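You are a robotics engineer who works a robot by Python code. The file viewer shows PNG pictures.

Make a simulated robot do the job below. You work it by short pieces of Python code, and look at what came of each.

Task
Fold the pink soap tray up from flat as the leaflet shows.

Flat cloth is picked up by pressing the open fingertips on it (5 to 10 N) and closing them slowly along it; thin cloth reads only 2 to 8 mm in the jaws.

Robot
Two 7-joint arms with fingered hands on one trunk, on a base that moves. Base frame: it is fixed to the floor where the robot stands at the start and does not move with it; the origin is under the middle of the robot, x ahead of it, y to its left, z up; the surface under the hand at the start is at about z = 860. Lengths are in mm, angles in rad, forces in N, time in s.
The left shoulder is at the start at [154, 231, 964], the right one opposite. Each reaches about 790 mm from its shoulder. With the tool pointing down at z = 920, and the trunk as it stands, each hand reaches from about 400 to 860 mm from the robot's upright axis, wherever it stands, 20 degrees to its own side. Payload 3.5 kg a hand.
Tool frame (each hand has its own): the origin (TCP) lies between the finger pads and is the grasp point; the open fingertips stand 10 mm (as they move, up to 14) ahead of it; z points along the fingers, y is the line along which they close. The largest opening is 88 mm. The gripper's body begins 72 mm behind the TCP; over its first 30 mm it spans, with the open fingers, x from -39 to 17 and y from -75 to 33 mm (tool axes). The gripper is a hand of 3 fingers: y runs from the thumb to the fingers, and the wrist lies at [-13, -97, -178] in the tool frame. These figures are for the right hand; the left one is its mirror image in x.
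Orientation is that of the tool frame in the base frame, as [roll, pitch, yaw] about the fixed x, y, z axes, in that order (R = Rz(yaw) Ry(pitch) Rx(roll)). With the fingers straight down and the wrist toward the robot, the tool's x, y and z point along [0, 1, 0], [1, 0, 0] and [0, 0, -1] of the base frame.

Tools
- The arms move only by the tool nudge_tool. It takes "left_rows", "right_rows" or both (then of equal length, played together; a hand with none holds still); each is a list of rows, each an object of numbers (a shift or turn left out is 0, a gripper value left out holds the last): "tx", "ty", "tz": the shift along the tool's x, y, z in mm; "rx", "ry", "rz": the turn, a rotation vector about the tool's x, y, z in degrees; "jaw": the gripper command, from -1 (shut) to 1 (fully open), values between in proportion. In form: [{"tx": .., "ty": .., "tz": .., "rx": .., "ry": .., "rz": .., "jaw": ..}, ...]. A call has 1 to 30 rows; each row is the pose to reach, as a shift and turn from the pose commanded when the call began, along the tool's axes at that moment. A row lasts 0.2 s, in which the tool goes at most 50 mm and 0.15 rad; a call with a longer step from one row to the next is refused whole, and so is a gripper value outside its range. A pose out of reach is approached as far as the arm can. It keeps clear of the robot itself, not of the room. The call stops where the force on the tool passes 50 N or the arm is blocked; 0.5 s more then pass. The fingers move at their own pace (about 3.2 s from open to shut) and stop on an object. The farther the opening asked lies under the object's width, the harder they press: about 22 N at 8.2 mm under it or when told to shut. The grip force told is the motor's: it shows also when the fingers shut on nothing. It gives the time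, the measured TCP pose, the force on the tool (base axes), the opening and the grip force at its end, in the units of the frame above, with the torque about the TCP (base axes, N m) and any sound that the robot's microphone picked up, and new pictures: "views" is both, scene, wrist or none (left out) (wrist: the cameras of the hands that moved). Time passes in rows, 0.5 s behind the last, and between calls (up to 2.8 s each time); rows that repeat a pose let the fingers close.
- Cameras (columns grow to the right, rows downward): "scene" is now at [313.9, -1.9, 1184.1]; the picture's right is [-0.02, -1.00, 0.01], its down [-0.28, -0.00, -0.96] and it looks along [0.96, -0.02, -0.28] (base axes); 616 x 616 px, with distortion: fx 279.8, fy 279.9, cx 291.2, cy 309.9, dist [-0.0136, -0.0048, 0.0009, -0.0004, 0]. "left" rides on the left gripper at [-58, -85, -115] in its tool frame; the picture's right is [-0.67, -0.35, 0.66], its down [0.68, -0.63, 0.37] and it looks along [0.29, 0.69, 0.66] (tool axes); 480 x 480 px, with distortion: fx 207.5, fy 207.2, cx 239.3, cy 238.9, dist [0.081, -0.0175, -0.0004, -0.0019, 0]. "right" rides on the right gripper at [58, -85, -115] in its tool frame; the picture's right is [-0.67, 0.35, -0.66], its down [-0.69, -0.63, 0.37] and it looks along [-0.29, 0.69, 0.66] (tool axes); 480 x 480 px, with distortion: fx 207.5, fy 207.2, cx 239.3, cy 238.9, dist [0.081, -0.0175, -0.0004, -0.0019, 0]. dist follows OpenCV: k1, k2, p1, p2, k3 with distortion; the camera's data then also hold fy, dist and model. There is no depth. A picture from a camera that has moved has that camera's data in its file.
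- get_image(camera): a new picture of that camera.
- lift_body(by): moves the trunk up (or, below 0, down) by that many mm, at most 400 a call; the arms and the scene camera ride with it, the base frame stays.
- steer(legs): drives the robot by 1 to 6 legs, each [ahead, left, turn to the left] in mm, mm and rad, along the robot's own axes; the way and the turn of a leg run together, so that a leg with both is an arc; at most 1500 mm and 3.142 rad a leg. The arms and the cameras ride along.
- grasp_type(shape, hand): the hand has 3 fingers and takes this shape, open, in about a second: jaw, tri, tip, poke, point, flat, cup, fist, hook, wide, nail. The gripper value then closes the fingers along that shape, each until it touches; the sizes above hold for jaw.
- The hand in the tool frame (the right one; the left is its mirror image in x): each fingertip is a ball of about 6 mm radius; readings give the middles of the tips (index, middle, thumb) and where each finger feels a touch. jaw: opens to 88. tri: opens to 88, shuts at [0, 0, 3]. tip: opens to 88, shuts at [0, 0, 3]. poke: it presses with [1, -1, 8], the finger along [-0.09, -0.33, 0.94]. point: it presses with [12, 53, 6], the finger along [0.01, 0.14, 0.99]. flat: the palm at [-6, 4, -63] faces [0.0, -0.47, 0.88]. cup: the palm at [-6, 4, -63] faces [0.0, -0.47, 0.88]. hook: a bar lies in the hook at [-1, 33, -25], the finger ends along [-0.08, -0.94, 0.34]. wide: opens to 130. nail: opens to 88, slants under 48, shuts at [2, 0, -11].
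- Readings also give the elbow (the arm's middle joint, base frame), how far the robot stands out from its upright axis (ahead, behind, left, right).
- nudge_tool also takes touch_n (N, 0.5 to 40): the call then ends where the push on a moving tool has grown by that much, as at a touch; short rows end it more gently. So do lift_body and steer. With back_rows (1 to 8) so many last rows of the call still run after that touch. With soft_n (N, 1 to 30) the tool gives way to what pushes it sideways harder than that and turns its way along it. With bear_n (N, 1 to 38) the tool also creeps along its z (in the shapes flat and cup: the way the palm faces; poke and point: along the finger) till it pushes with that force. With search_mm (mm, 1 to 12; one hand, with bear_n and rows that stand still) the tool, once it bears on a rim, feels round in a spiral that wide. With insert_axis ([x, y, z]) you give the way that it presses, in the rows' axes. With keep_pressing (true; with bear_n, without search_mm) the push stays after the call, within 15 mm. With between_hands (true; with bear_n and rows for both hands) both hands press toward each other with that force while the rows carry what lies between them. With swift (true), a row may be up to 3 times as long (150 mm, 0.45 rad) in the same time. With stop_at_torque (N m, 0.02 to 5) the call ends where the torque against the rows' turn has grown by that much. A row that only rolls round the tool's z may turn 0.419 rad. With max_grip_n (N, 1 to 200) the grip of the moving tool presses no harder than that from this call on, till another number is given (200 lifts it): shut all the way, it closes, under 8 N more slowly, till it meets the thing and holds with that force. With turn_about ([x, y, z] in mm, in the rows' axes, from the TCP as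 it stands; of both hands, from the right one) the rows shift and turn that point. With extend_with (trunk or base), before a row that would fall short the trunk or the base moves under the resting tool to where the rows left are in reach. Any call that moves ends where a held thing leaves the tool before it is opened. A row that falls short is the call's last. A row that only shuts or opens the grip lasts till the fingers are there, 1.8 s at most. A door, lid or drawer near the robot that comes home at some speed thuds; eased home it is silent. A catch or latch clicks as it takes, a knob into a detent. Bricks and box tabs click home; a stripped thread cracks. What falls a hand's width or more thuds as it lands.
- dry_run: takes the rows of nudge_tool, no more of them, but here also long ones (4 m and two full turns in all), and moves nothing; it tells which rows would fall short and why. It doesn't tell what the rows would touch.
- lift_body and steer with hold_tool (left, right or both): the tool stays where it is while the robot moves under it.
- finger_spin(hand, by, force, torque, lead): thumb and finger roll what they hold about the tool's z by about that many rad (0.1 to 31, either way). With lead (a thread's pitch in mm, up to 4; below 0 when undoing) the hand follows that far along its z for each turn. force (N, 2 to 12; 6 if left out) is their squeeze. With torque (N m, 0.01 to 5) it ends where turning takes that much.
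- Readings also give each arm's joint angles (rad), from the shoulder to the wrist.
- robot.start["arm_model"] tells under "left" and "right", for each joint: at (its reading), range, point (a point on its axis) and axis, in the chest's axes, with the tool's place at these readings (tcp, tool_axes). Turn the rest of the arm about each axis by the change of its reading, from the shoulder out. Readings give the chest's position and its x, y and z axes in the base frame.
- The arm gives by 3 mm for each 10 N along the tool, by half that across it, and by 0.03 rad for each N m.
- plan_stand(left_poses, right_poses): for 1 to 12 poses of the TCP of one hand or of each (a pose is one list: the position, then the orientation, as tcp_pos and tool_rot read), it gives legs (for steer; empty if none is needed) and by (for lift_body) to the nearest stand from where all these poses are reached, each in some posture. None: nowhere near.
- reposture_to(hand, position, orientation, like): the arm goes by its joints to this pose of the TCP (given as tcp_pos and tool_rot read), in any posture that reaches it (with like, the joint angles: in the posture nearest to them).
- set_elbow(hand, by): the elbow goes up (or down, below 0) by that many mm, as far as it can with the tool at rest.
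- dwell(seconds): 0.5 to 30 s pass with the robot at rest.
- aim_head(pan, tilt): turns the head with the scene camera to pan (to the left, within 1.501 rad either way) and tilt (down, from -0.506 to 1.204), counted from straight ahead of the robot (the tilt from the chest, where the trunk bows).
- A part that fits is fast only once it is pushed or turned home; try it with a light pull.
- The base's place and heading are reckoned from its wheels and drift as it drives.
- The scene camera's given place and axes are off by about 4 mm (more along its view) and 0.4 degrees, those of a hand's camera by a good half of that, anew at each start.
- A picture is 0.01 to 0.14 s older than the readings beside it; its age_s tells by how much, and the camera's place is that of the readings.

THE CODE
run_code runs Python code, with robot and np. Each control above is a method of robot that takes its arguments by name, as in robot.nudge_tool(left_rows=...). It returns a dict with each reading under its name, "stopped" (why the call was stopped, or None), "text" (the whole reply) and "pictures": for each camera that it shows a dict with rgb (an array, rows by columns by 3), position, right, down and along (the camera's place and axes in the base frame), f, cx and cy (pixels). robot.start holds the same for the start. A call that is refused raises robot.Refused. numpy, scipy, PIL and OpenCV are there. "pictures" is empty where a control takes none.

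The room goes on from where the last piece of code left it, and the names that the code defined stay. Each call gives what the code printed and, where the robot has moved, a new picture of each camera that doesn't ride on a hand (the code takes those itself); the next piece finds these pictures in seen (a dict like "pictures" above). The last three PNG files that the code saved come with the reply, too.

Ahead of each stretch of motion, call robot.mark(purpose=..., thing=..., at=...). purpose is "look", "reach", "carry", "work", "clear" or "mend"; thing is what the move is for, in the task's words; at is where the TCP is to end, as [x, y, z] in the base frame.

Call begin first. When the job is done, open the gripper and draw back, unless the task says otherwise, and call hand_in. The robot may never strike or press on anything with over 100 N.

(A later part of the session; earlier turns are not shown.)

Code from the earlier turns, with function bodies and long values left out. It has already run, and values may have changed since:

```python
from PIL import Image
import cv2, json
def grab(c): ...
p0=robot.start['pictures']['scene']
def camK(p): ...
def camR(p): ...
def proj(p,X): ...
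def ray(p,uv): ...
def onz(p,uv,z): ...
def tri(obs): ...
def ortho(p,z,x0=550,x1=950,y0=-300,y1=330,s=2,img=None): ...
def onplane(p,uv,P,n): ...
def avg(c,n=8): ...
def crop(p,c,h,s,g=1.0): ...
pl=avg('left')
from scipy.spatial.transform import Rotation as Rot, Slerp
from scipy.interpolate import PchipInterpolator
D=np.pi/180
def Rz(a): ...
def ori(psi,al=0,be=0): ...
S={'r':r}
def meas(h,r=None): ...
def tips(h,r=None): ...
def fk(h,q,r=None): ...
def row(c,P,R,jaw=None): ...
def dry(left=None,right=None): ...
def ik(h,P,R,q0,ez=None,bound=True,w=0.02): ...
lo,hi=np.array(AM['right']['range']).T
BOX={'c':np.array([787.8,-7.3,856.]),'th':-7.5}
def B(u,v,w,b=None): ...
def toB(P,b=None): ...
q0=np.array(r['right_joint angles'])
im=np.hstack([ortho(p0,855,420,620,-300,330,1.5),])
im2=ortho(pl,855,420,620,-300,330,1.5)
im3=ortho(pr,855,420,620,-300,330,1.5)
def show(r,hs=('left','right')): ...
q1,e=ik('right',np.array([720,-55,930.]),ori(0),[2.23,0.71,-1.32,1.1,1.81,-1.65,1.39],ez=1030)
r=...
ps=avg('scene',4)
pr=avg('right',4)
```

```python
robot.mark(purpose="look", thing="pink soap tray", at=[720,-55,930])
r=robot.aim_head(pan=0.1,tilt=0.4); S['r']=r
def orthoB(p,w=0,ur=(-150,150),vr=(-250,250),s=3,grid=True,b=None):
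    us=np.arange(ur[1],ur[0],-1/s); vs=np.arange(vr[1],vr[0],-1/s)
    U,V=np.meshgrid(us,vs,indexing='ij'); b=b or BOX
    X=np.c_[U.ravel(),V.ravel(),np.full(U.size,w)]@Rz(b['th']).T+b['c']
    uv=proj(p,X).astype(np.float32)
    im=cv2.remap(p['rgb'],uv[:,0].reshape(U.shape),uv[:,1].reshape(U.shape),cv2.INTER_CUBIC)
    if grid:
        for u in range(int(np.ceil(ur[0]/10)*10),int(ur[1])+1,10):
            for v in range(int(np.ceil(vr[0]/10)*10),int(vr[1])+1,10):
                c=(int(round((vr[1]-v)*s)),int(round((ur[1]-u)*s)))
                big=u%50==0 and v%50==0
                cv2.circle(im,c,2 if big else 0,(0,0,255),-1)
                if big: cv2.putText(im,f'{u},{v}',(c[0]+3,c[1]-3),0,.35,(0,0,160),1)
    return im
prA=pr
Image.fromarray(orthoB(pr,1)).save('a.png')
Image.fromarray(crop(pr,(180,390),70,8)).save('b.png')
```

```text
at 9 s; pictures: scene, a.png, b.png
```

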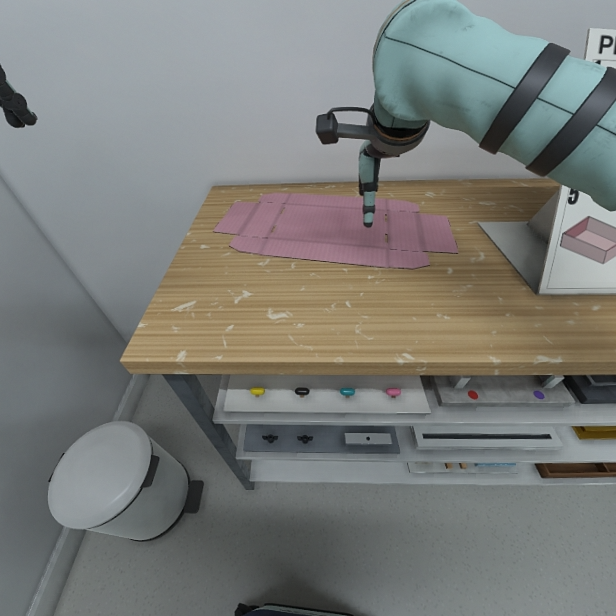

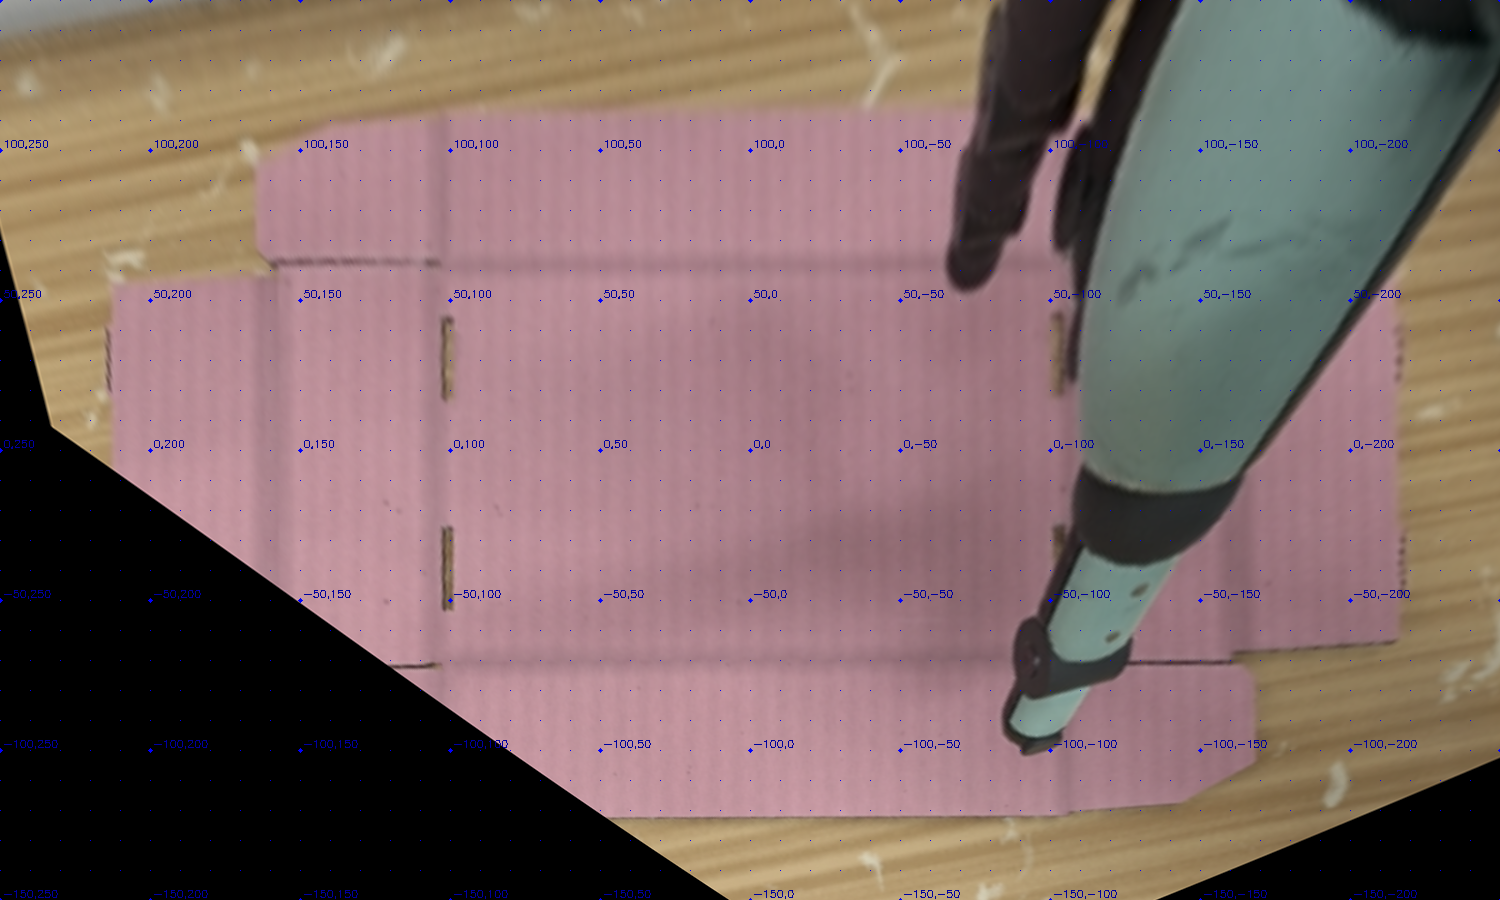

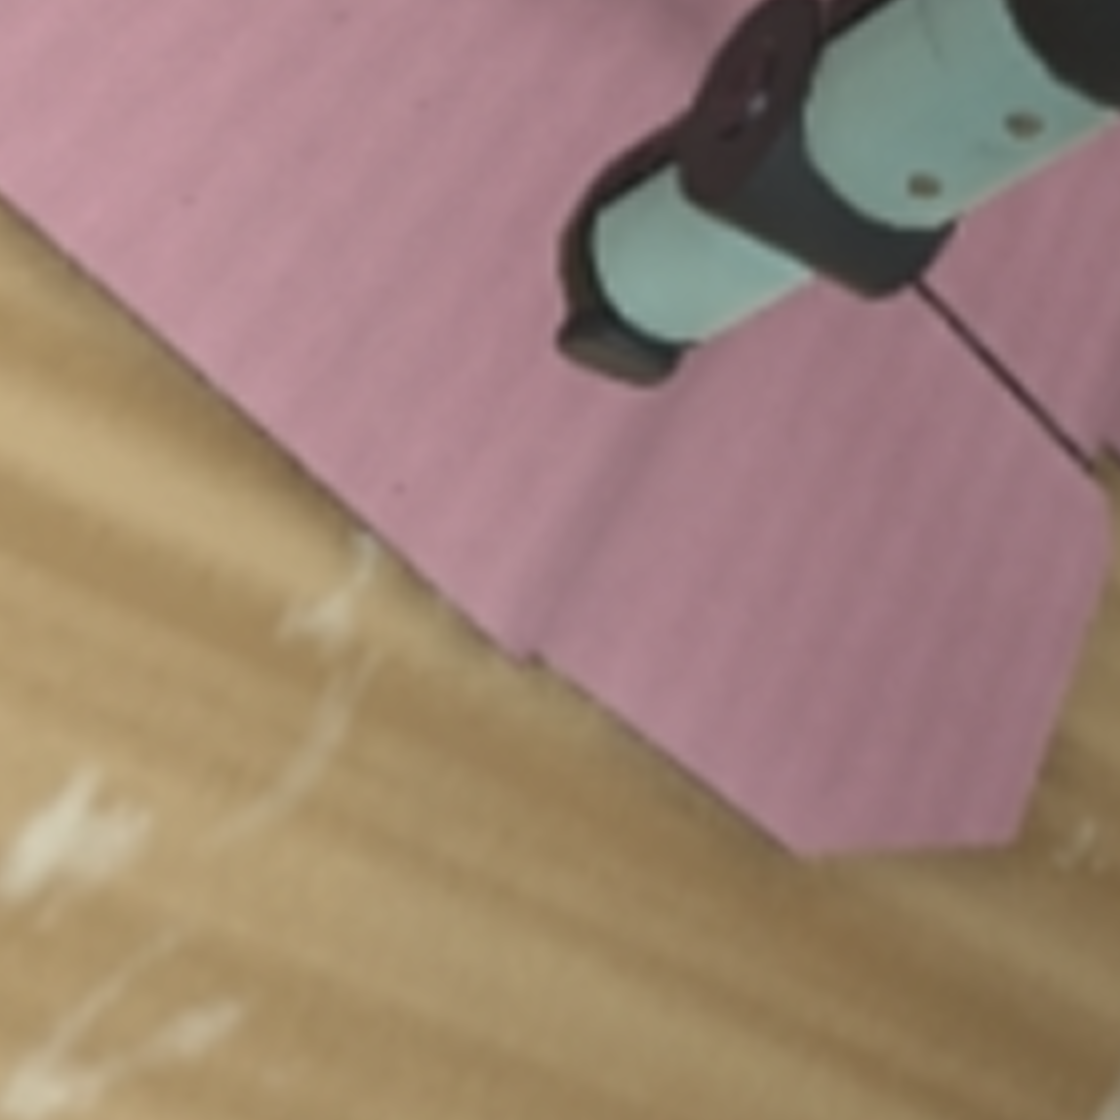

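```python
def path(h,wps,step=25,astep=6,n=None,ease=True,start=None,jaw0=None):
    """wps: list of (P,R[,jaw]); smooth path from the measured pose, returns list of (P,R,jaw)"""
    P0,R0_=start or meas(h)
    Ps=[P0]+[np.array(w[0],float) for w in wps]; Rs=[R0_]+[w[1] for w in wps]
    js=[JAW[h] if jaw0 is None else jaw0]
    for w in wps: js.append(w[2] if len(w)>2 and w[2] is not None else js[-1])
    s=[0]
    for i in range(1,len(Ps)):
        s.append(s[-1]+max(np.linalg.norm(Ps[i]-Ps[i-1])/step,Rot.from_matrix(Rs[i-1].T@Rs[i]).magnitude()/D/astep,abs(js[i]-js[i-1])/0.14,1e-3))
    s=np.array(s)
    n=n or max(1,int(np.ceil(s[-1]*(1.25 if ease else 1))))
    x=np.arange(1,n+1)/n
    if ease: x=x-0.22*np.sin(2*np.pi*x)/(2*np.pi)-0.2*np.sin(4*np.pi*x)/(4*np.pi)
    t=np.clip(x*s[-1],0,s[-1])
    PP=PchipInterpolator(s,np.array(Ps))(t); RR=Slerp(s,Rot.from_matrix(np.array(Rs)))(t).as_matrix(); JJ=np.interp(t,s,js)
    return [(PP[i],RR[i],JJ[i]) for i in range(n)]
JAW={'left':1.0,'right':1.0}
LOG=[]
def go(left=None,right=None,quiet=False,off=None,**kw):
    T={h:list(x) for h,x in (('left',left),('right',right)) if x}
    N=max(len(x) for x in T.values())
    for h in T: T[h]+= [T[h][-1]]*(N-len(T[h]))
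    base={h:meas(h) for h in T}
    if off:
        for h in off: base[h]=(base[h][0]+np.array(off[h],float),base[h][1])
    nch=int(np.ceil(N/30)); per=int(np.ceil(N/nch))
    for k in range(0,N,per):
        a={}
        for h in T:
            rows=[];j=JAW[h]
            for x in T[h][k:k+per]:
                jj=x[2] if len(x)>2 and x[2] is not None and abs(x[2]-j)>1e-6 else None
                if jj is not None: j=jj
                rows.append(row(base[h],x[0],x[1],jj))
            a[h+'_rows']=rows; a['_j'+h]=j
        jn={h:a.pop('_j'+h) for h in T}
        r=robot.nudge_tool(**a,**kw); S['r']=r; LOG.append(r); JAW.update(jn)
        if r['stopped']: break
        base={h:T[h][min(N,k+per)-1][:2] for h in T}
    if not quiet: show(r,list(T))
    return r
def mark(p,at,thing="pink soap tray"): robot.mark(purpose=p,thing=thing,at=[round(float(x),1) for x in at])
BOX['c']=B(-3,-1,0)
P=B(-32,-56,0); Rd=ori(0,-0.7)
mark('reach',P+[0,0,10])
r=go(right=path('right',[(P+[0,0,20],Rd)],step=18))
r=go(right=path('right',[(P+[0,0,2],Rd)],step=2,ease=False),touch_n=2)
```

```text
t 10.2 stopped: None
right P [746.6 -57.1 874.9] box [-31.3 -53.8  18.9] rot [3.138, 0.002, 1.569] F [0.5, 0.1, 0.0] T [-0.03, -0.01, -0.05] w 83.2 g 0.2
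   tips [[-0.2, 49.5, 2.5], [-7.5, -3.5, -40.5], [-0.3, -50.4, 1.3]] box [[17.8, -47.6, 16.6], [-34.0, -61.6, 59.4], [-81.3, -60.5, 17.4]]
   q [2.026, 0.691, -1.169, 1.161, 1.588, -1.628, 1.421] elbow [449.3, -278.9, 998.9]
   right joints allow a turn about the tool's z of : [0.873, -1.222]
t 11.7 stopped: stopped in row 5 (right hand): the force on the tool changed by as much as was asked; the commanded pose now lies on the row's line, as far along as the tool got
right P [747.1 -58.8 868.3] box [-30.6 -55.4  12.3] rot [3.13, 0.001, 1.57] F [0.5, 0.0, 1.3] T [0.01, 0.08, 0.02] w 83.2 g 0.0
   tips [[-0.2, 49.5, 2.5], [-7.5, -3.5, -40.5], [0.2, -51.8, 1.1]] box [[18.5, -49.1, 10.4], [-33.6, -63.3, 52.8], [-82.0, -61.9, 10.6]]
   q [2.012, 0.702, -1.171, 1.187, 1.569, -1.616, 1.429] elbow [454.4, -280.2, 998.3]
   right_touch : [None, None, [-0.1, -50.4, 6.8]]
   right joints allow a turn about the tool's z of : [1.047, -1.222]
   stopped in row 5 (right hand) : the force on the tool changed by as much as was asked; the commanded pose now lies on the row's line, as far along as the tool got
at 12 s; pictures: scene
```

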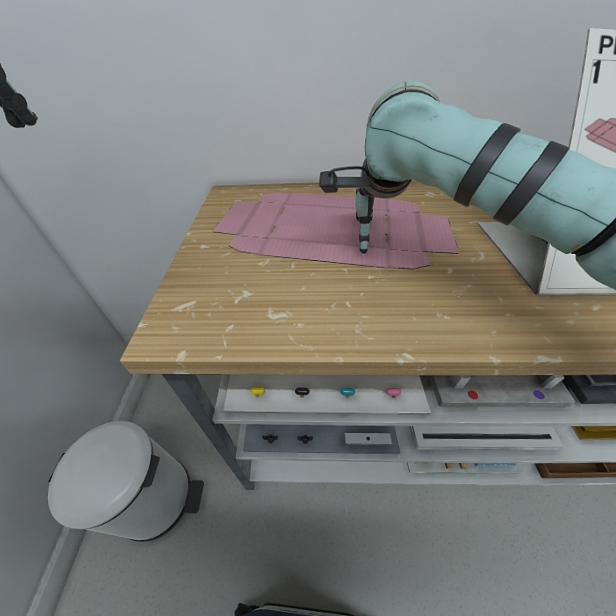

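```python
BOX={'c':np.array([781.5,-7.5,859.5]),'th':-7.5}
NEW={'c':np.array([575,62,859.5]),'th':3.0}
P,R=meas('right'); rel=toB(P)
Pn=B(*rel,NEW)
mark('carry',Pn)
r=go(right=[(P-[0,0,0.7],R)]+[(P-[0,0,1.2],R)]*2,bear_n=5)
```

```text
t 12.8 stopped: None
right P [746.5 -60.  867.9] box [-27.8 -56.6   8.4] rot [3.13, 0.001, 1.569] F [0.0, -0.5, 5.6] T [-0.01, 0.19, 0.04] w 81.4 g 0.2
   tips [[-0.2, 49.5, 2.5], [-7.5, -3.5, -40.5], [0.2, -51.8, 1.1]] box [[21.3, -50.4, 6.5], [-30.8, -64.5, 48.9], [-79.2, -63.1, 6.7]]
   q [2.011, 0.7, -1.171, 1.18, 1.569, -1.614, 1.426] elbow [452.1, -278.5, 995.9]
   right_touch : [[0.5, 48.5, 6.9], None, [-0.2, -51.7, 5.7]]
   right joints allow a turn about the tool's z of : [1.047, -1.222]
at 13 s; pictures: scene
```

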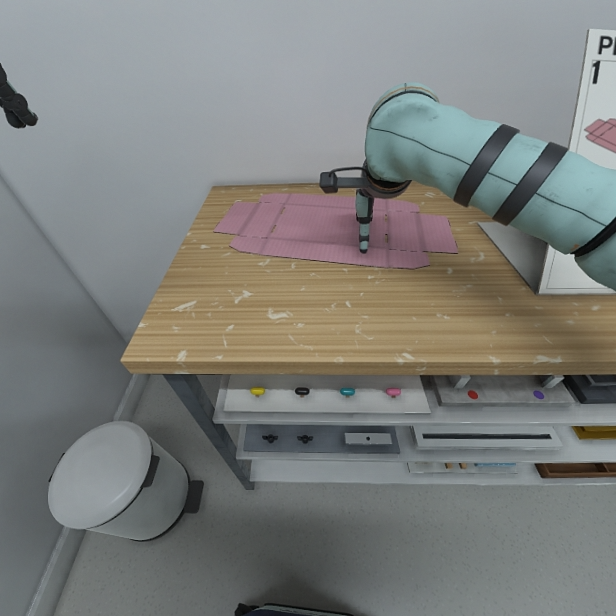

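```python
P,R=meas('right'); rel=toB(P); Pn=B(*rel,NEW)
r=go(right=path('right',[(Pn,Rz(10.5)@R)],n=20),bear_n=5)
BOX=dict(NEW)
ps=avg('scene',3);pr=avg('right',3)
Image.fromarray(orthoB(ps,1,s=2.5)).save('a.png');Image.fromarray(orthoB(pr,1,s=2.5)).save('b.png')
```

```text
t 18.1 stopped: None
right P [550.    2.3 867.7] box [-230.8  -20.5    8.2] rot [3.13, 0.002, 1.752] F [0.9, -0.1, 3.9] T [-0.02, 0.11, -0.01] w 78.7 g 0.1
   tips [[0.4, 49.6, 1.8], [-7.5, -3.5, -40.5], [2.1, -49.3, 0.5]] box [[-183.7, -4.9, 7.0], [-232.3, -28.8, 48.7], [-278.4, -33.6, 7.1]]
   q [2.107, 0.843, -1.246, 1.99, 1.759, -1.84, 2.03] elbow [434.9, -314.8, 1032.2]
   right_touch : [[1.3, 49.1, 7.3], None, [0.0, -52.9, 4.6]]
   right joints allow a turn about the tool's z of : [1.396, -2.269]
at 19 s; pictures: scene, a.png, b.png
```

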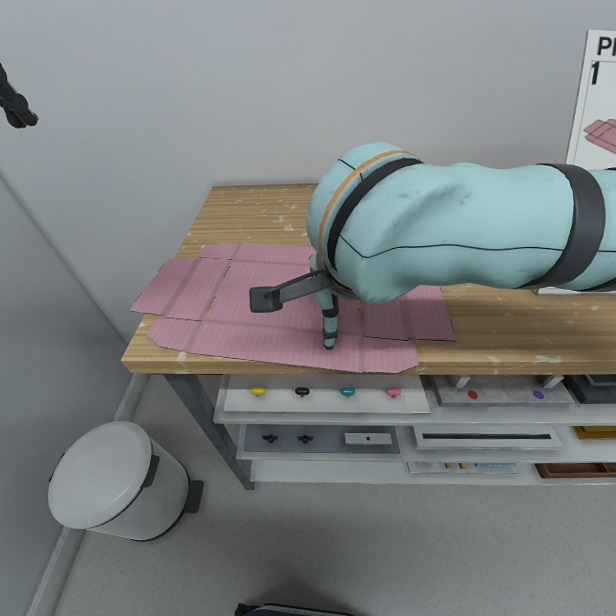

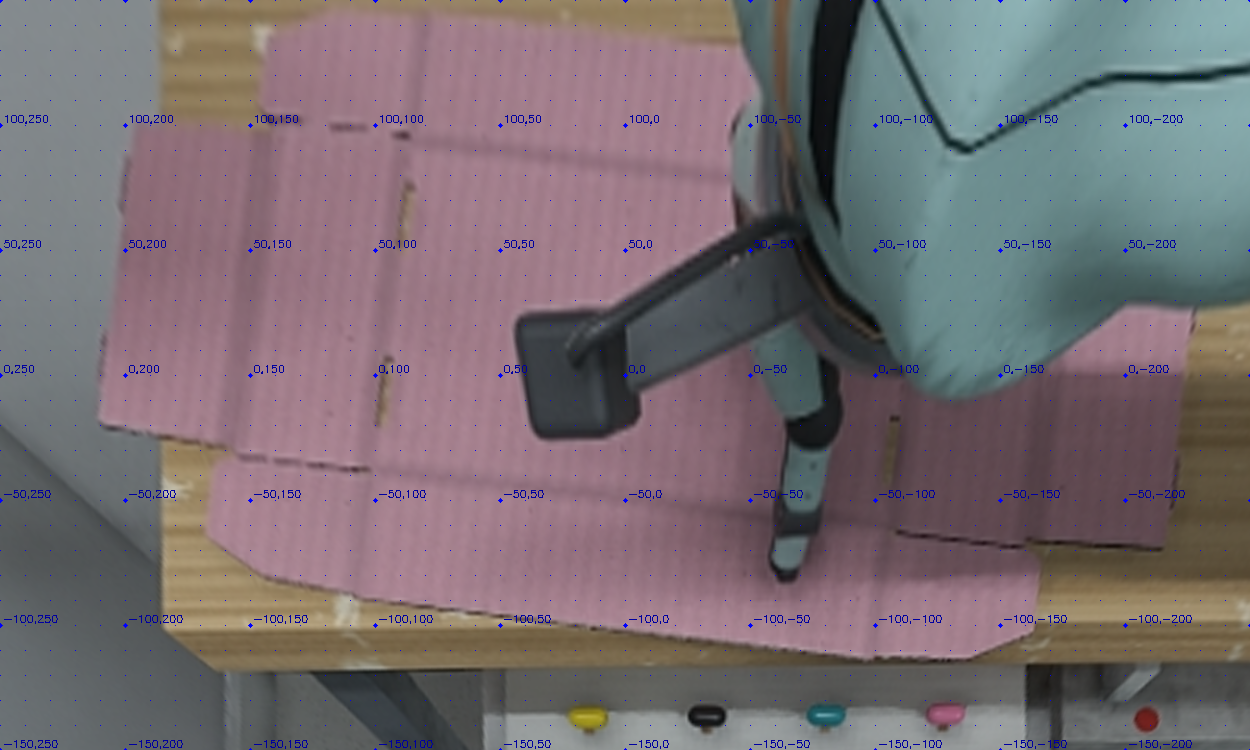

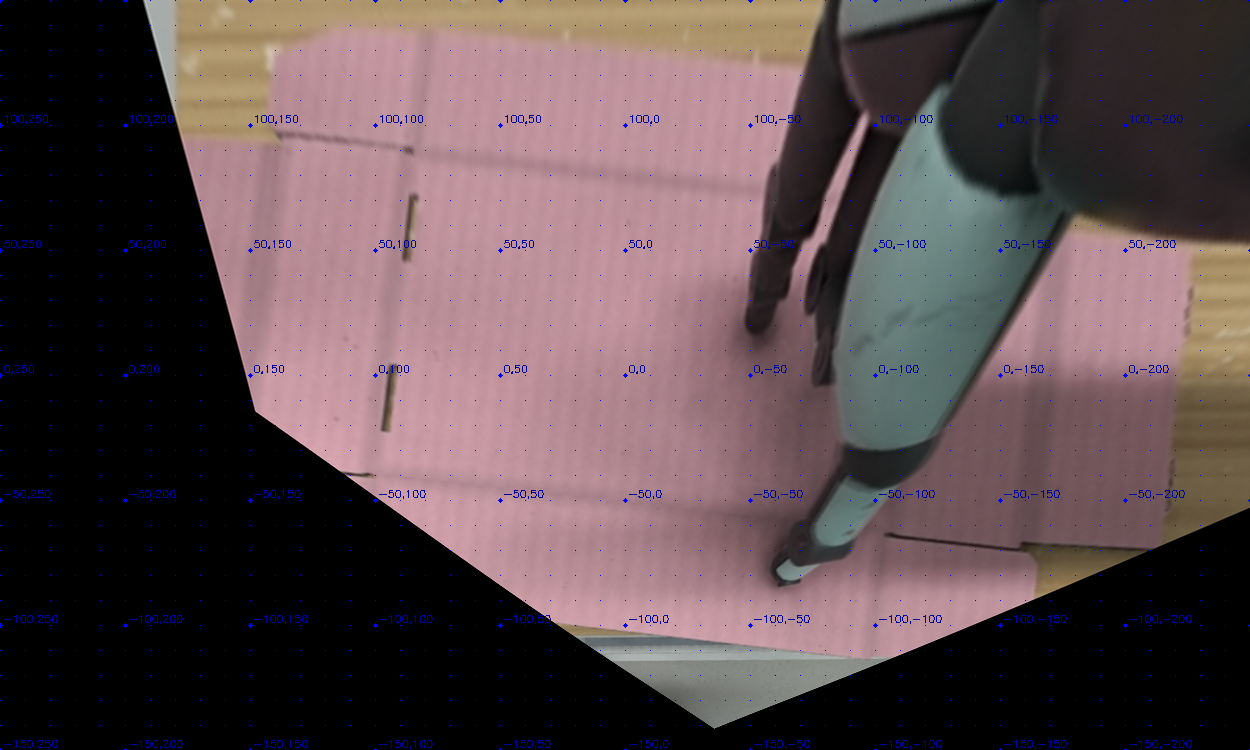

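```python
P,R=meas('right'); Pn=P+Rz(3)@[-12,6,0]
mark('carry',Pn)
r=go(right=path('right',[(Pn,Rz(8)@R)],n=6),bear_n=6)
ps=avg('scene',3);pr=avg('right',3)
Image.fromarray(orthoB(ps,1,s=2.5)).save('a.png');Image.fromarray(orthoB(pr,1,s=2.5)).save('b.png')
```

```text
t 20.6 stopped: None
right P [537.3   8.2 869.8] box [-40.5 -51.8  10.3] rot [3.139, -0.002, 1.895] F [2.5, 0.2, 6.7] T [-0.06, 0.31, 0.01] w 72.5 g 0.0
   tips [[1.1, 49.6, 2.2], [-7.5, -3.5, -40.5], [2.4, -43.8, 1.1]] box [[7.0, -37.4, 8.2], [-41.9, -60.0, 50.8], [-83.3, -61.2, 9.1]]
   q [2.066, 0.857, -1.192, 2.023, 1.744, -1.778, 1.881] elbow [437.4, -322.4, 1021.9]
   right_touch : [None, None, [2.6, -46.5, 8.1]]
   right joints allow a turn about the tool's z of : [1.571, -2.094]
at 21 s; pictures: scene, a.png, b.png
```

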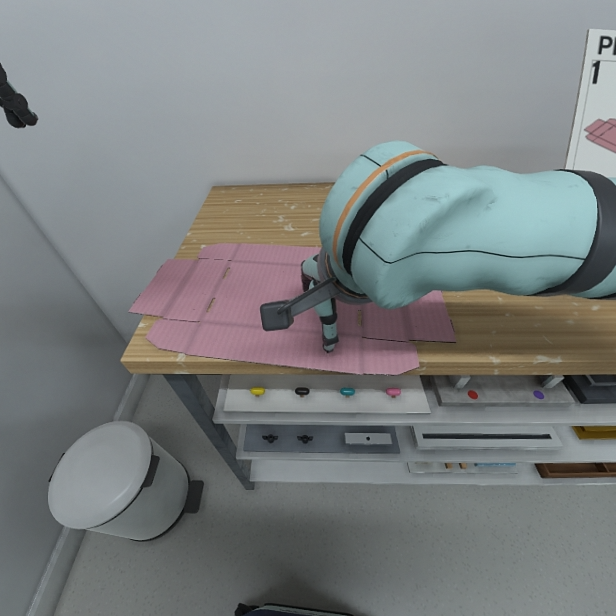

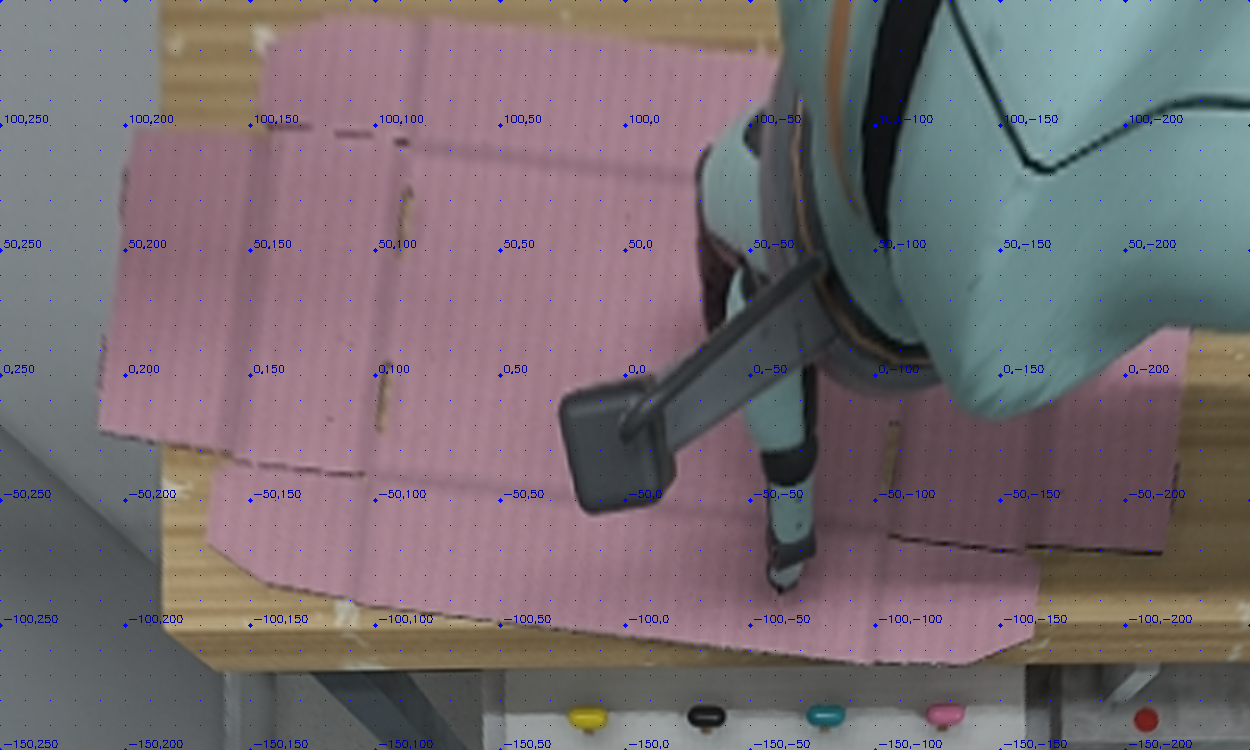

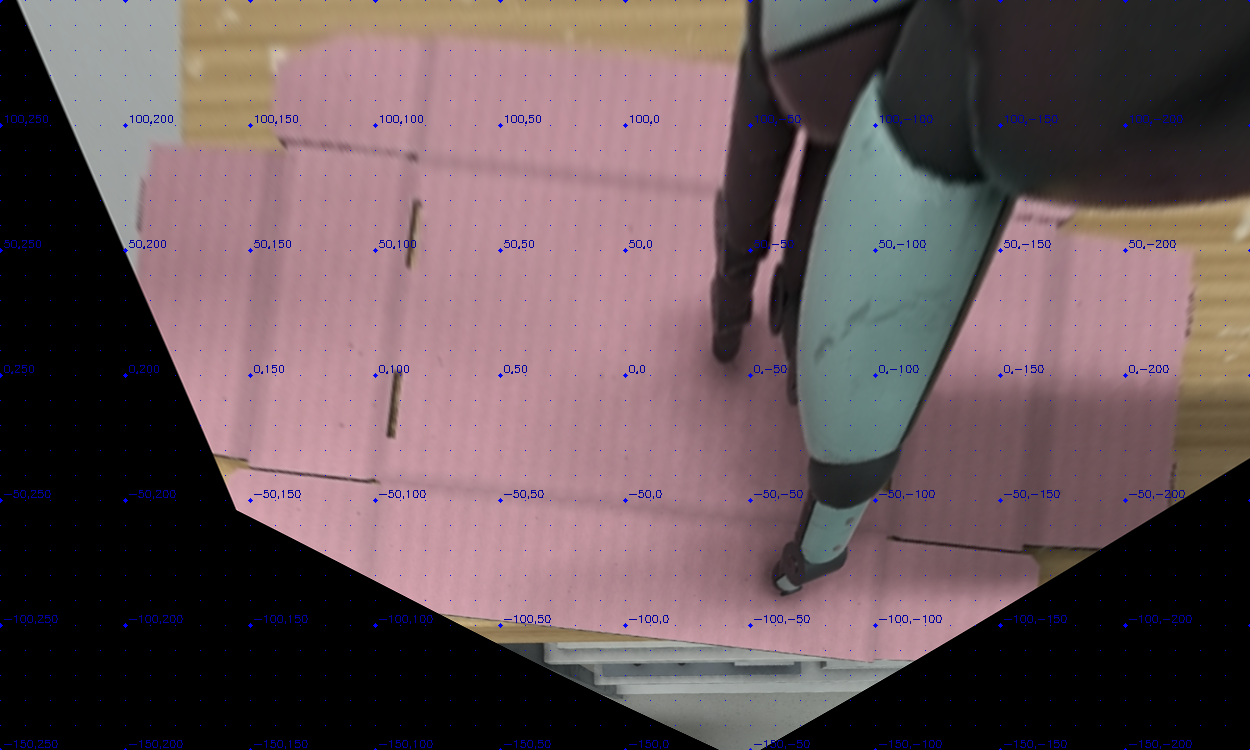

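```python
BOX={'c':B(13.3,-9.2,0),'th':-3.7}; print(BOX)
def O(psi,al=0,be=0): return ori(psi+BOX['th'],al,be)
def at(tip,R,loc): return np.array(tip)-R@np.array(loc,float)
P,R=meas('right')
Rn=O(15,-22); th_loc=[0,-29,-6]
Pn=at(B(-134,-76,14),Rn,th_loc)
rp=path('right',[(P+[-3,0,18],R,0.9),(at(B(-122,-74,30),O(17,-17),th_loc),O(17,-17),0.2),(Pn,Rn,0.02)],n=16)
RL=O(-88,-1)
lp=path('left',[(B(-5,105,70),O(-80,-1)),(B(0,95,16),RL)],n=18)
o=dry(left=lp,right=rp+[rp[-1]]*2)
```

```text
{'c': array([588.76,  53.51, 859.5 ]), 'th': -3.7}
every row is in reach
left fingertips at the last pose, as now bent (base frame): [[586.0, 99.0, 877.0], [600.0, 97.0, 876.0], [594.0, 197.0, 876.0]]
right fingertips at the last pose, as now bent (base frame): [[471.0, 249.0, 645.0], [418.0, 210.0, 662.0], [396.0, 208.0, 609.0]]
at 23 s; pictures: scene
```

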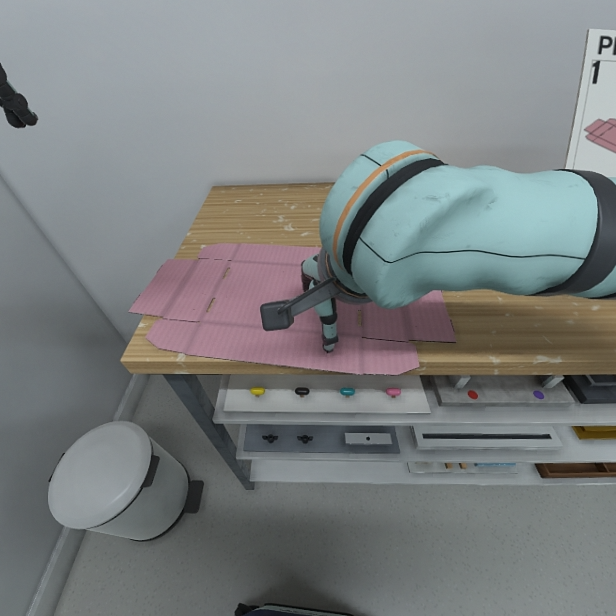

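```python
def dry(left=None,right=None,v=True):
    kw={}; N=max(len(left or []),len(right or []))
    idx=np.unique(np.round(np.linspace(0,N-1,min(N,30))).astype(int))
    for h,x in (('left',left),('right',right)):
        if x:
            x=list(x)+[x[-1]]*(N-len(x)); kw[h+'_rows']=[row(meas(h),*x[i]) for i in idx]
    o=robot.dry_run(**kw)
    if v: print(o['text'])
    return 'every row is in reach' in o['text']
if dry(left=lp,right=rp):
    mark('reach',Pn)
    r=go(left=lp,right=rp,off={'right':[0,0,-2]})
    pl=avg('left',4);pr=avg('right',4)
    Image.fromarray(np.hstack([crop(pl,(240,240),240,2),crop(pr,(240,240),240,2)])).save('a.png')
```

```text
every row is in reach
left fingertips at the last pose, as now bent (base frame): [[587.0, 99.0, 877.0], [601.0, 97.0, 876.0], [595.0, 197.0, 877.0]]
right fingertips at the last pose, as now bent (base frame): [[524.0, 3.0, 893.0], [461.0, -18.0, 911.0], [440.0, -13.0, 858.0]]
t 30.3 stopped: None
left P [593.  148.2 877.8] box [-1.9 94.8 18.3] rot [3.121, 0.004, -0.023] F [0.4, -0.2, -0.5] T [0.0, 0.0, 0.01] w 87.8 g 0.1
   tips [[-5.4, 48.5, 2.7], [9.6, 49.6, 3.0], [-0.2, -50.2, 1.0]] box [[-5.3, 46.0, 16.6], [9.8, 45.6, 16.3], [-4.2, 144.9, 16.3]]
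   q [1.501, 0.901, -0.386, 1.532, 2.468, -2.114, 0.059] elbow [412.2, 386.6, 896.2]
right P [480.1  -8.4 879. ] box [-104.4  -68.8   19.5] rot [2.744, 0.0, 1.772] F [-0.8, -0.3, -0.8] T [-0.01, 0.0, 0.01] w 44.8 g 0.0
   tips [[1.2, 28.1, -10.4], [-6.5, -2.6, -39.9], [-0.6, -28.8, -11.5]] box [[-83.6, -61.9, 40.0], [-120.0, -79.8, 55.3], [-134.2, -77.5, 19.0]]
   q [2.234, 0.869, -1.393, 2.471, 1.553, -2.101, 2.628] elbow [427.7, -312.0, 1065.2]
   left joints allow a turn about the tool's z of : [0.349, -3.142]
   right joints allow a turn about the tool's z of : [0.175, -3.142]
at 30 s; pictures: scene, a.png
```

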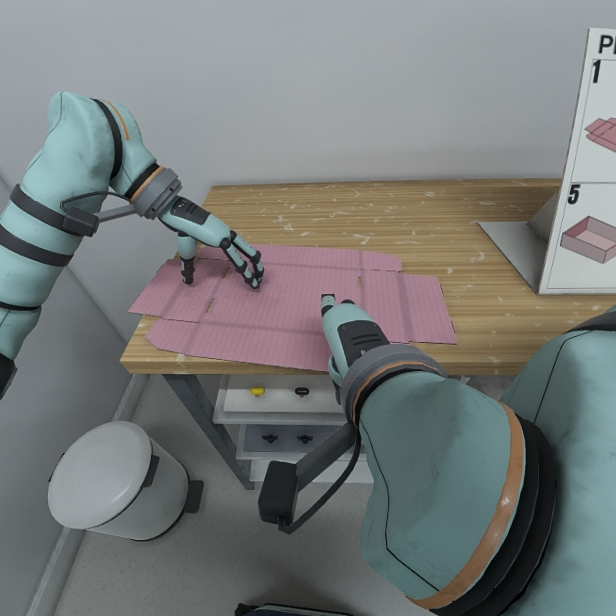

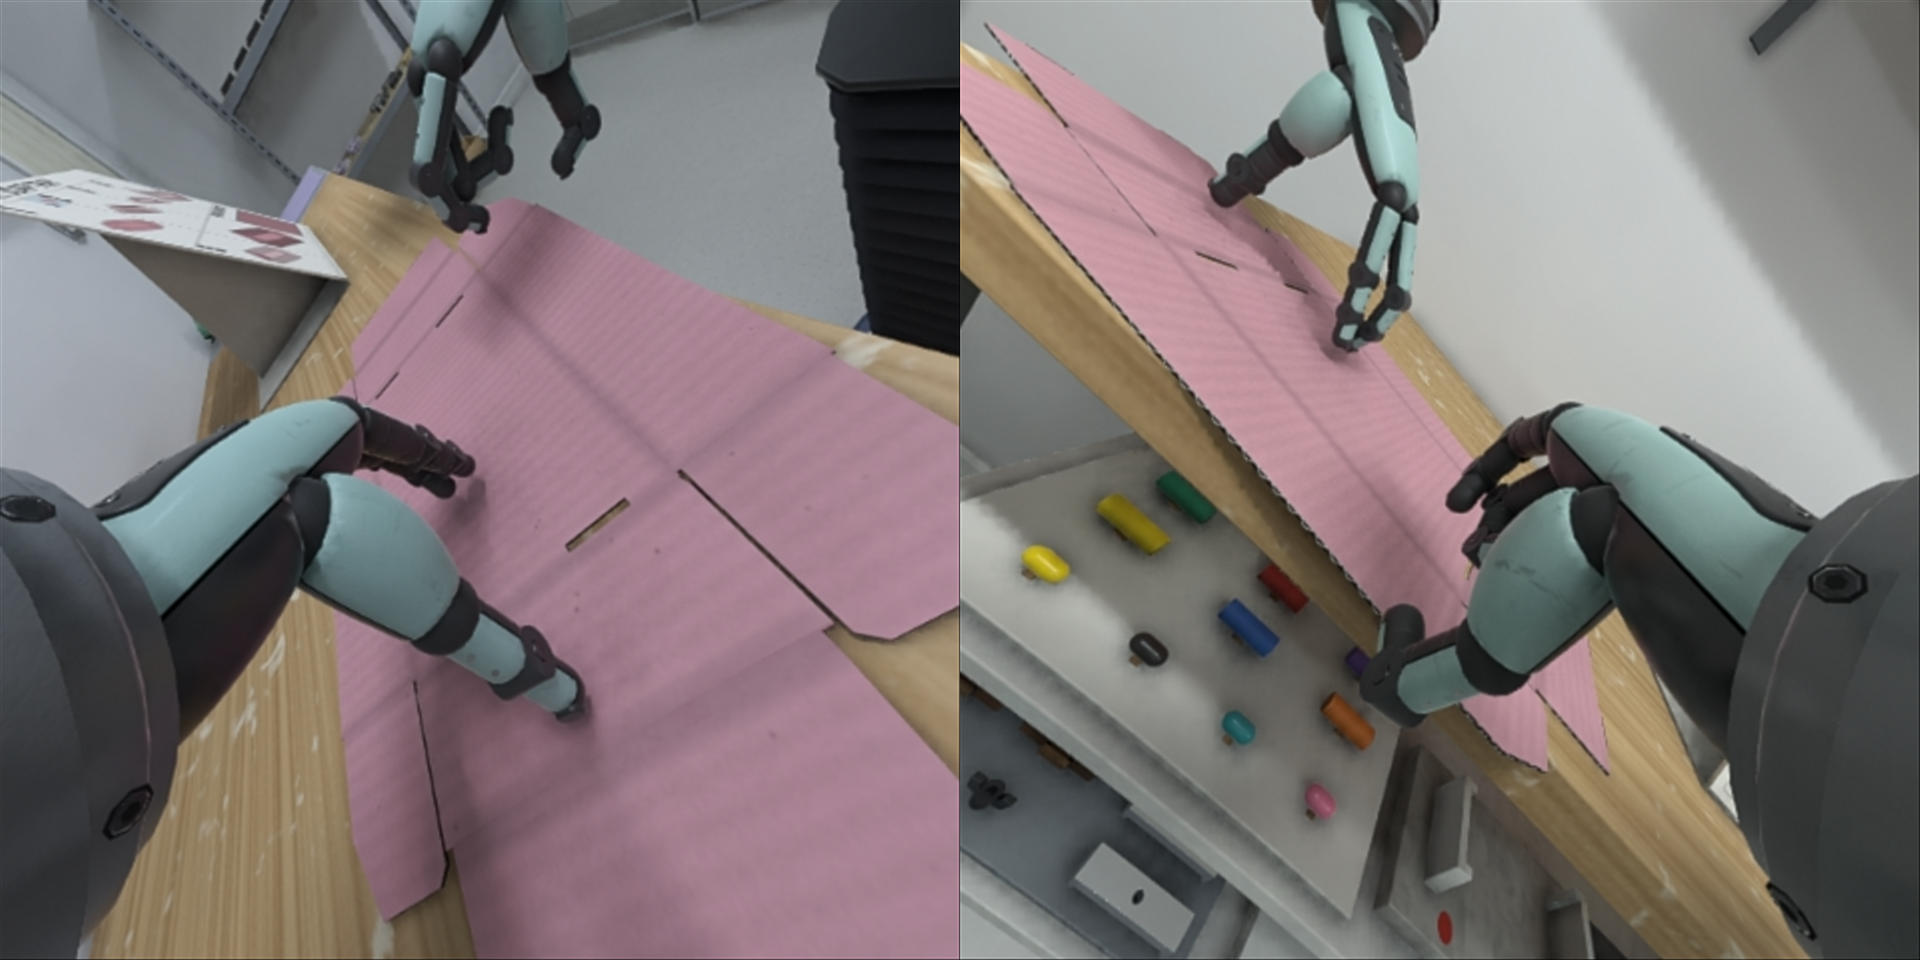

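```python
def rect(p,o,ex,ey,xr,yr,s=8,g=.6,grid=10):
    xs=np.arange(xr[0],xr[1],1/s); ys=np.arange(yr[0],yr[1],1/s)
    Y,X=np.meshgrid(ys,xs,indexing='ij')
    uv=proj(p,np.array(o)+X.reshape(-1,1)*np.array(ex)+Y.reshape(-1,1)*np.array(ey)).astype(np.float32)
    im=cv2.remap(p['rgb'],uv[:,0].reshape(X.shape),uv[:,1].reshape(X.shape),cv2.INTER_CUBIC)
    im=(255*(im/255.)**g).astype(np.uint8)
    if grid:
        for x in range(int(np.ceil(xr[0]/grid)*grid),int(xr[1]),grid):
            for y in range(int(np.ceil(yr[0]/grid)*grid),int(yr[1]),grid):
                cv2.circle(im,(int((x-xr[0])*s),int((y-yr[0])*s)),1,(0,0,255),-1)
            cv2.putText(im,str(x),(int((x-xr[0])*s),12),0,.4,(0,0,200),1)
        for y in range(int(np.ceil(yr[0]/grid)*grid),int(yr[1]),grid): cv2.putText(im,str(y),(2,int((y-yr[0])*s)),0,.4,(0,0,200),1)
    return im
P,R=meas('right')
im=rect(pl,P,-R[:,1],R[:,2],(-70,70),(-90,20))
for t in r['right_fingertips']: cv2.circle(im,(int((-t[1]+70)*8),int((t[2]+90)*8)),48,(255,0,0),1)
Image.fromarray(im).save('a.png')
Image.fromarray(orthoB(pl,1.5,s=2.5)).save('b.png');Image.fromarray(orthoB(pr,1.5,s=2.5)).save('c.png')
CAL=[(S['r'],pl,pr,avg('scene',3))]
```

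```text
at 30 s; pictures: a.png, b.png, c.png
```

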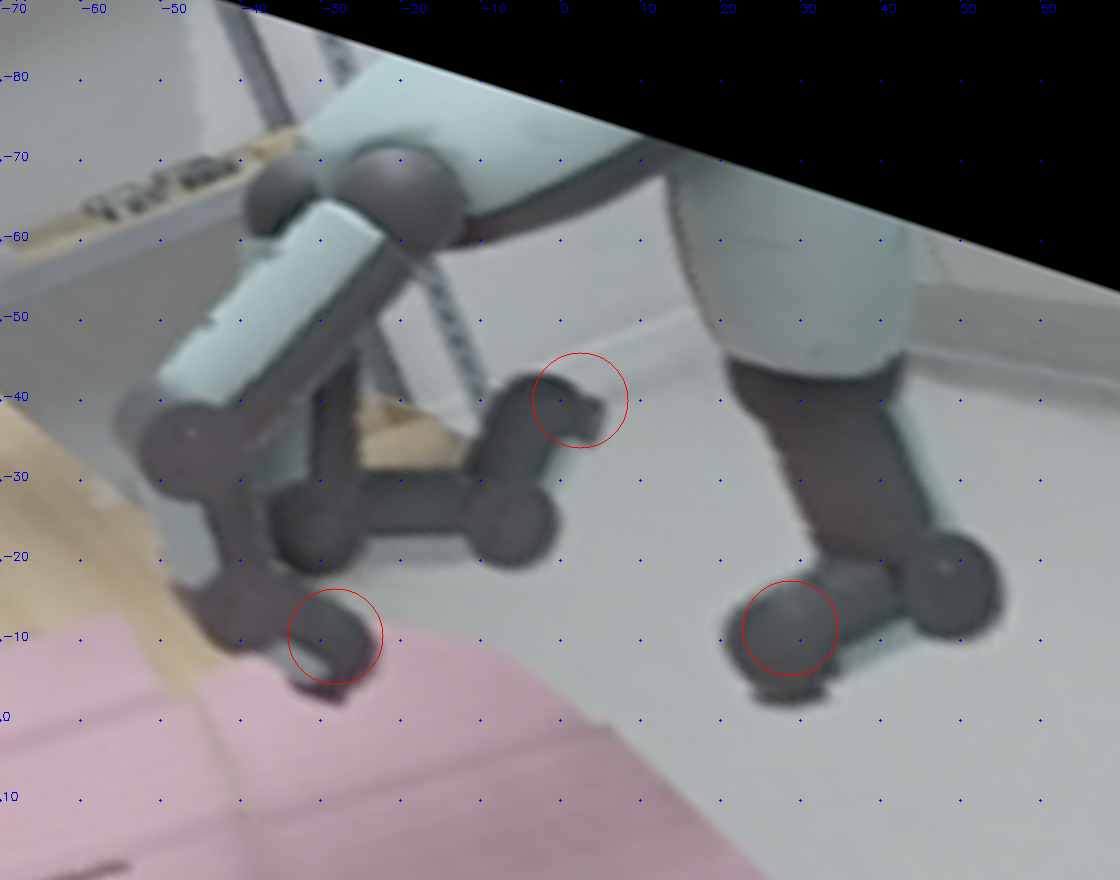

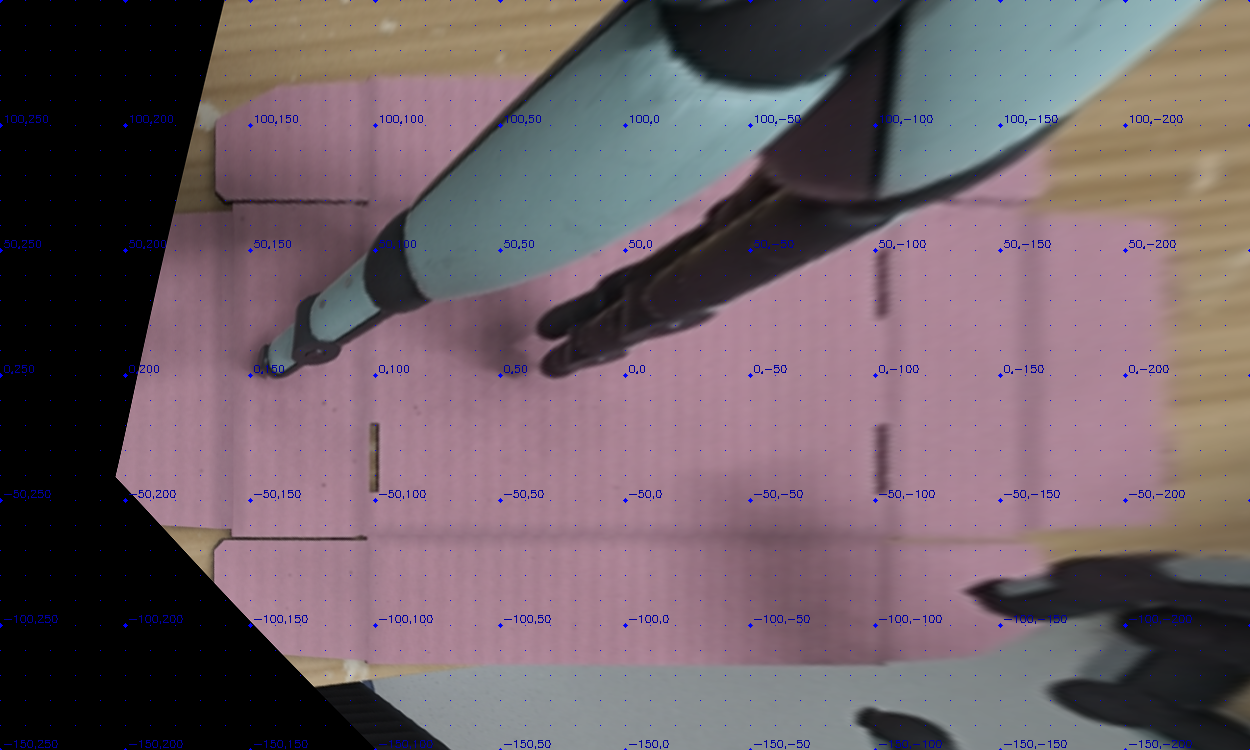

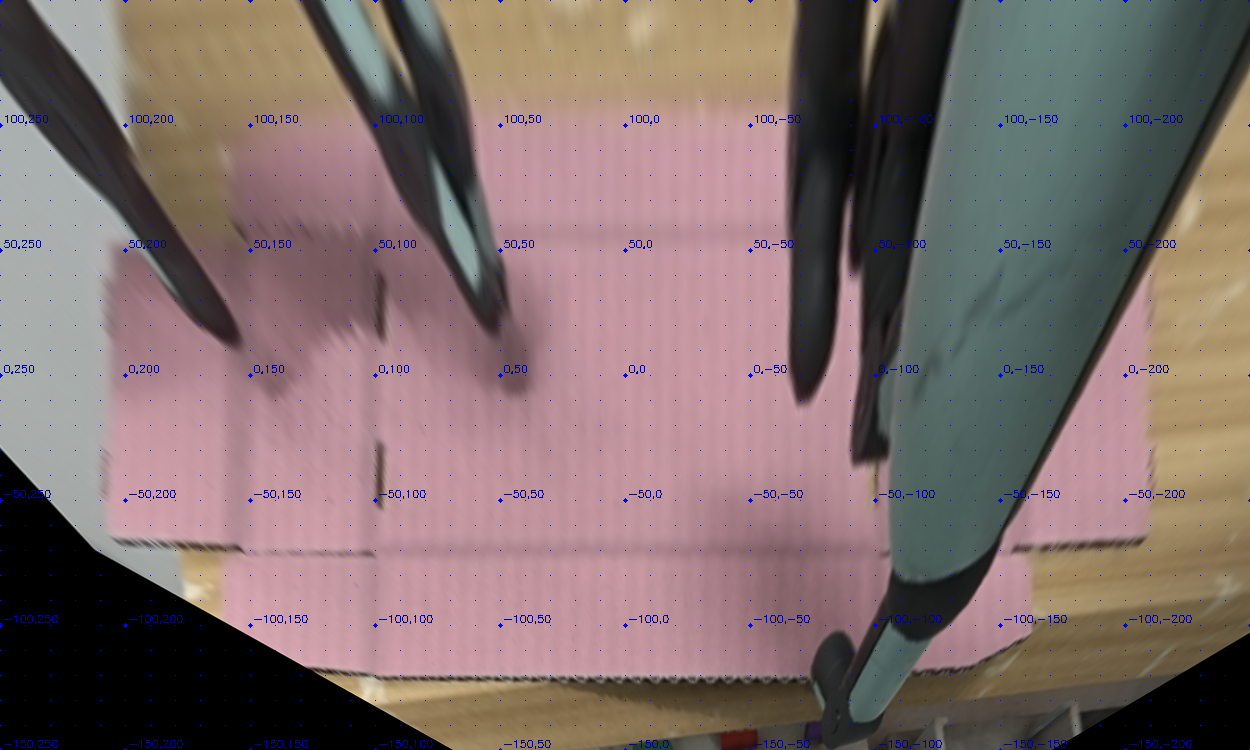

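```python
P,R=meas('left')
mark('work',P-[0,0,9])
r=go(left=[(P,R)]*7,bear_n=8,keep_pressing=True)
TH=np.array([-0.6,-28.8,-11.5]); IX=np.array([1.2,28.1,-10.4])
def near(phi,rho,off=8):
    a=phi*D; return np.array([-66-rho*np.cos(a)-off*np.sin(a), 1+rho*np.sin(a)-off*np.cos(a)])
def thp(u,v,w,R,loc=TH): return (at(B(u,v,w),R,loc),R)
Rn=O(15,-20)
w=[thp(-132,-77,0,Rn),thp(-127,-77,-9,Rn),thp(-116,-77,-9,Rn)]
mark('reach',w[-1][0])
r=go(right=path('right',w,step=8))
pl=avg('left',2);pr=avg('right',2)
Image.fromarray(np.hstack([crop(pl,(240,120),120,4),crop(pr,(240,300),120,4)])).save('a.png')
```

```text
t 31.9 stopped: None
left P [592.9 147.4 869.2] box [-1.9 94.   9.7] rot [3.115, 0.0, -0.031] F [0.7, 0.4, 8.8] T [-0.26, -0.03, 0.08] w 87.5 g 0.1
   tips [[-5.4, 48.5, 2.7], [10.7, 49.8, 2.8], [-0.2, -50.2, 1.0]] box [[-5.7, 45.3, 8.3], [10.4, 44.5, 8.2], [-3.8, 144.1, 7.4]]
   q [1.477, 0.892, -0.377, 1.538, 2.449, -2.101, 0.038] elbow [408.7, 386.4, 889.9]
   left_mean force : [0.32, 0.49, 4.22]
   left_still pressing with : 8
   left_touch : [None, [8.0, 51.8, 9.2], [-0.6, -50.6, 5.9]]
   right_mean force : [0.07, 0.02, -0.05]
   left joints allow a turn about the tool's z of : [0.524, -3.142]
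t 34.2 stopped: None
right P [496.8  -8.4 849.9] box [-87.8 -67.7  -9.6] rot [2.792, -0.005, 1.764] F [-0.6, 0.4, -0.1] T [0.0, -0.01, 0.0] w 44.8 g 0.2
   tips [[1.2, 28.1, -10.4], [-6.5, -2.6, -39.9], [-0.6, -28.8, -11.5]] box [[-66.0, -60.8, 9.8], [-101.6, -78.3, 27.0], [-117.6, -76.2, -8.7]]
   q [2.133, 0.867, -1.407, 2.41, 1.452, -2.03, 2.534] elbow [434.4, -318.7, 1035.6]
   left_still pressing with : 8
   left_touch : [None, [7.7, 53.2, 9.6], [0.2, -49.8, 7.3]]
   right joints allow a turn about the tool's z of : [0.349, -3.316]
at 34 s; pictures: scene, a.png
```

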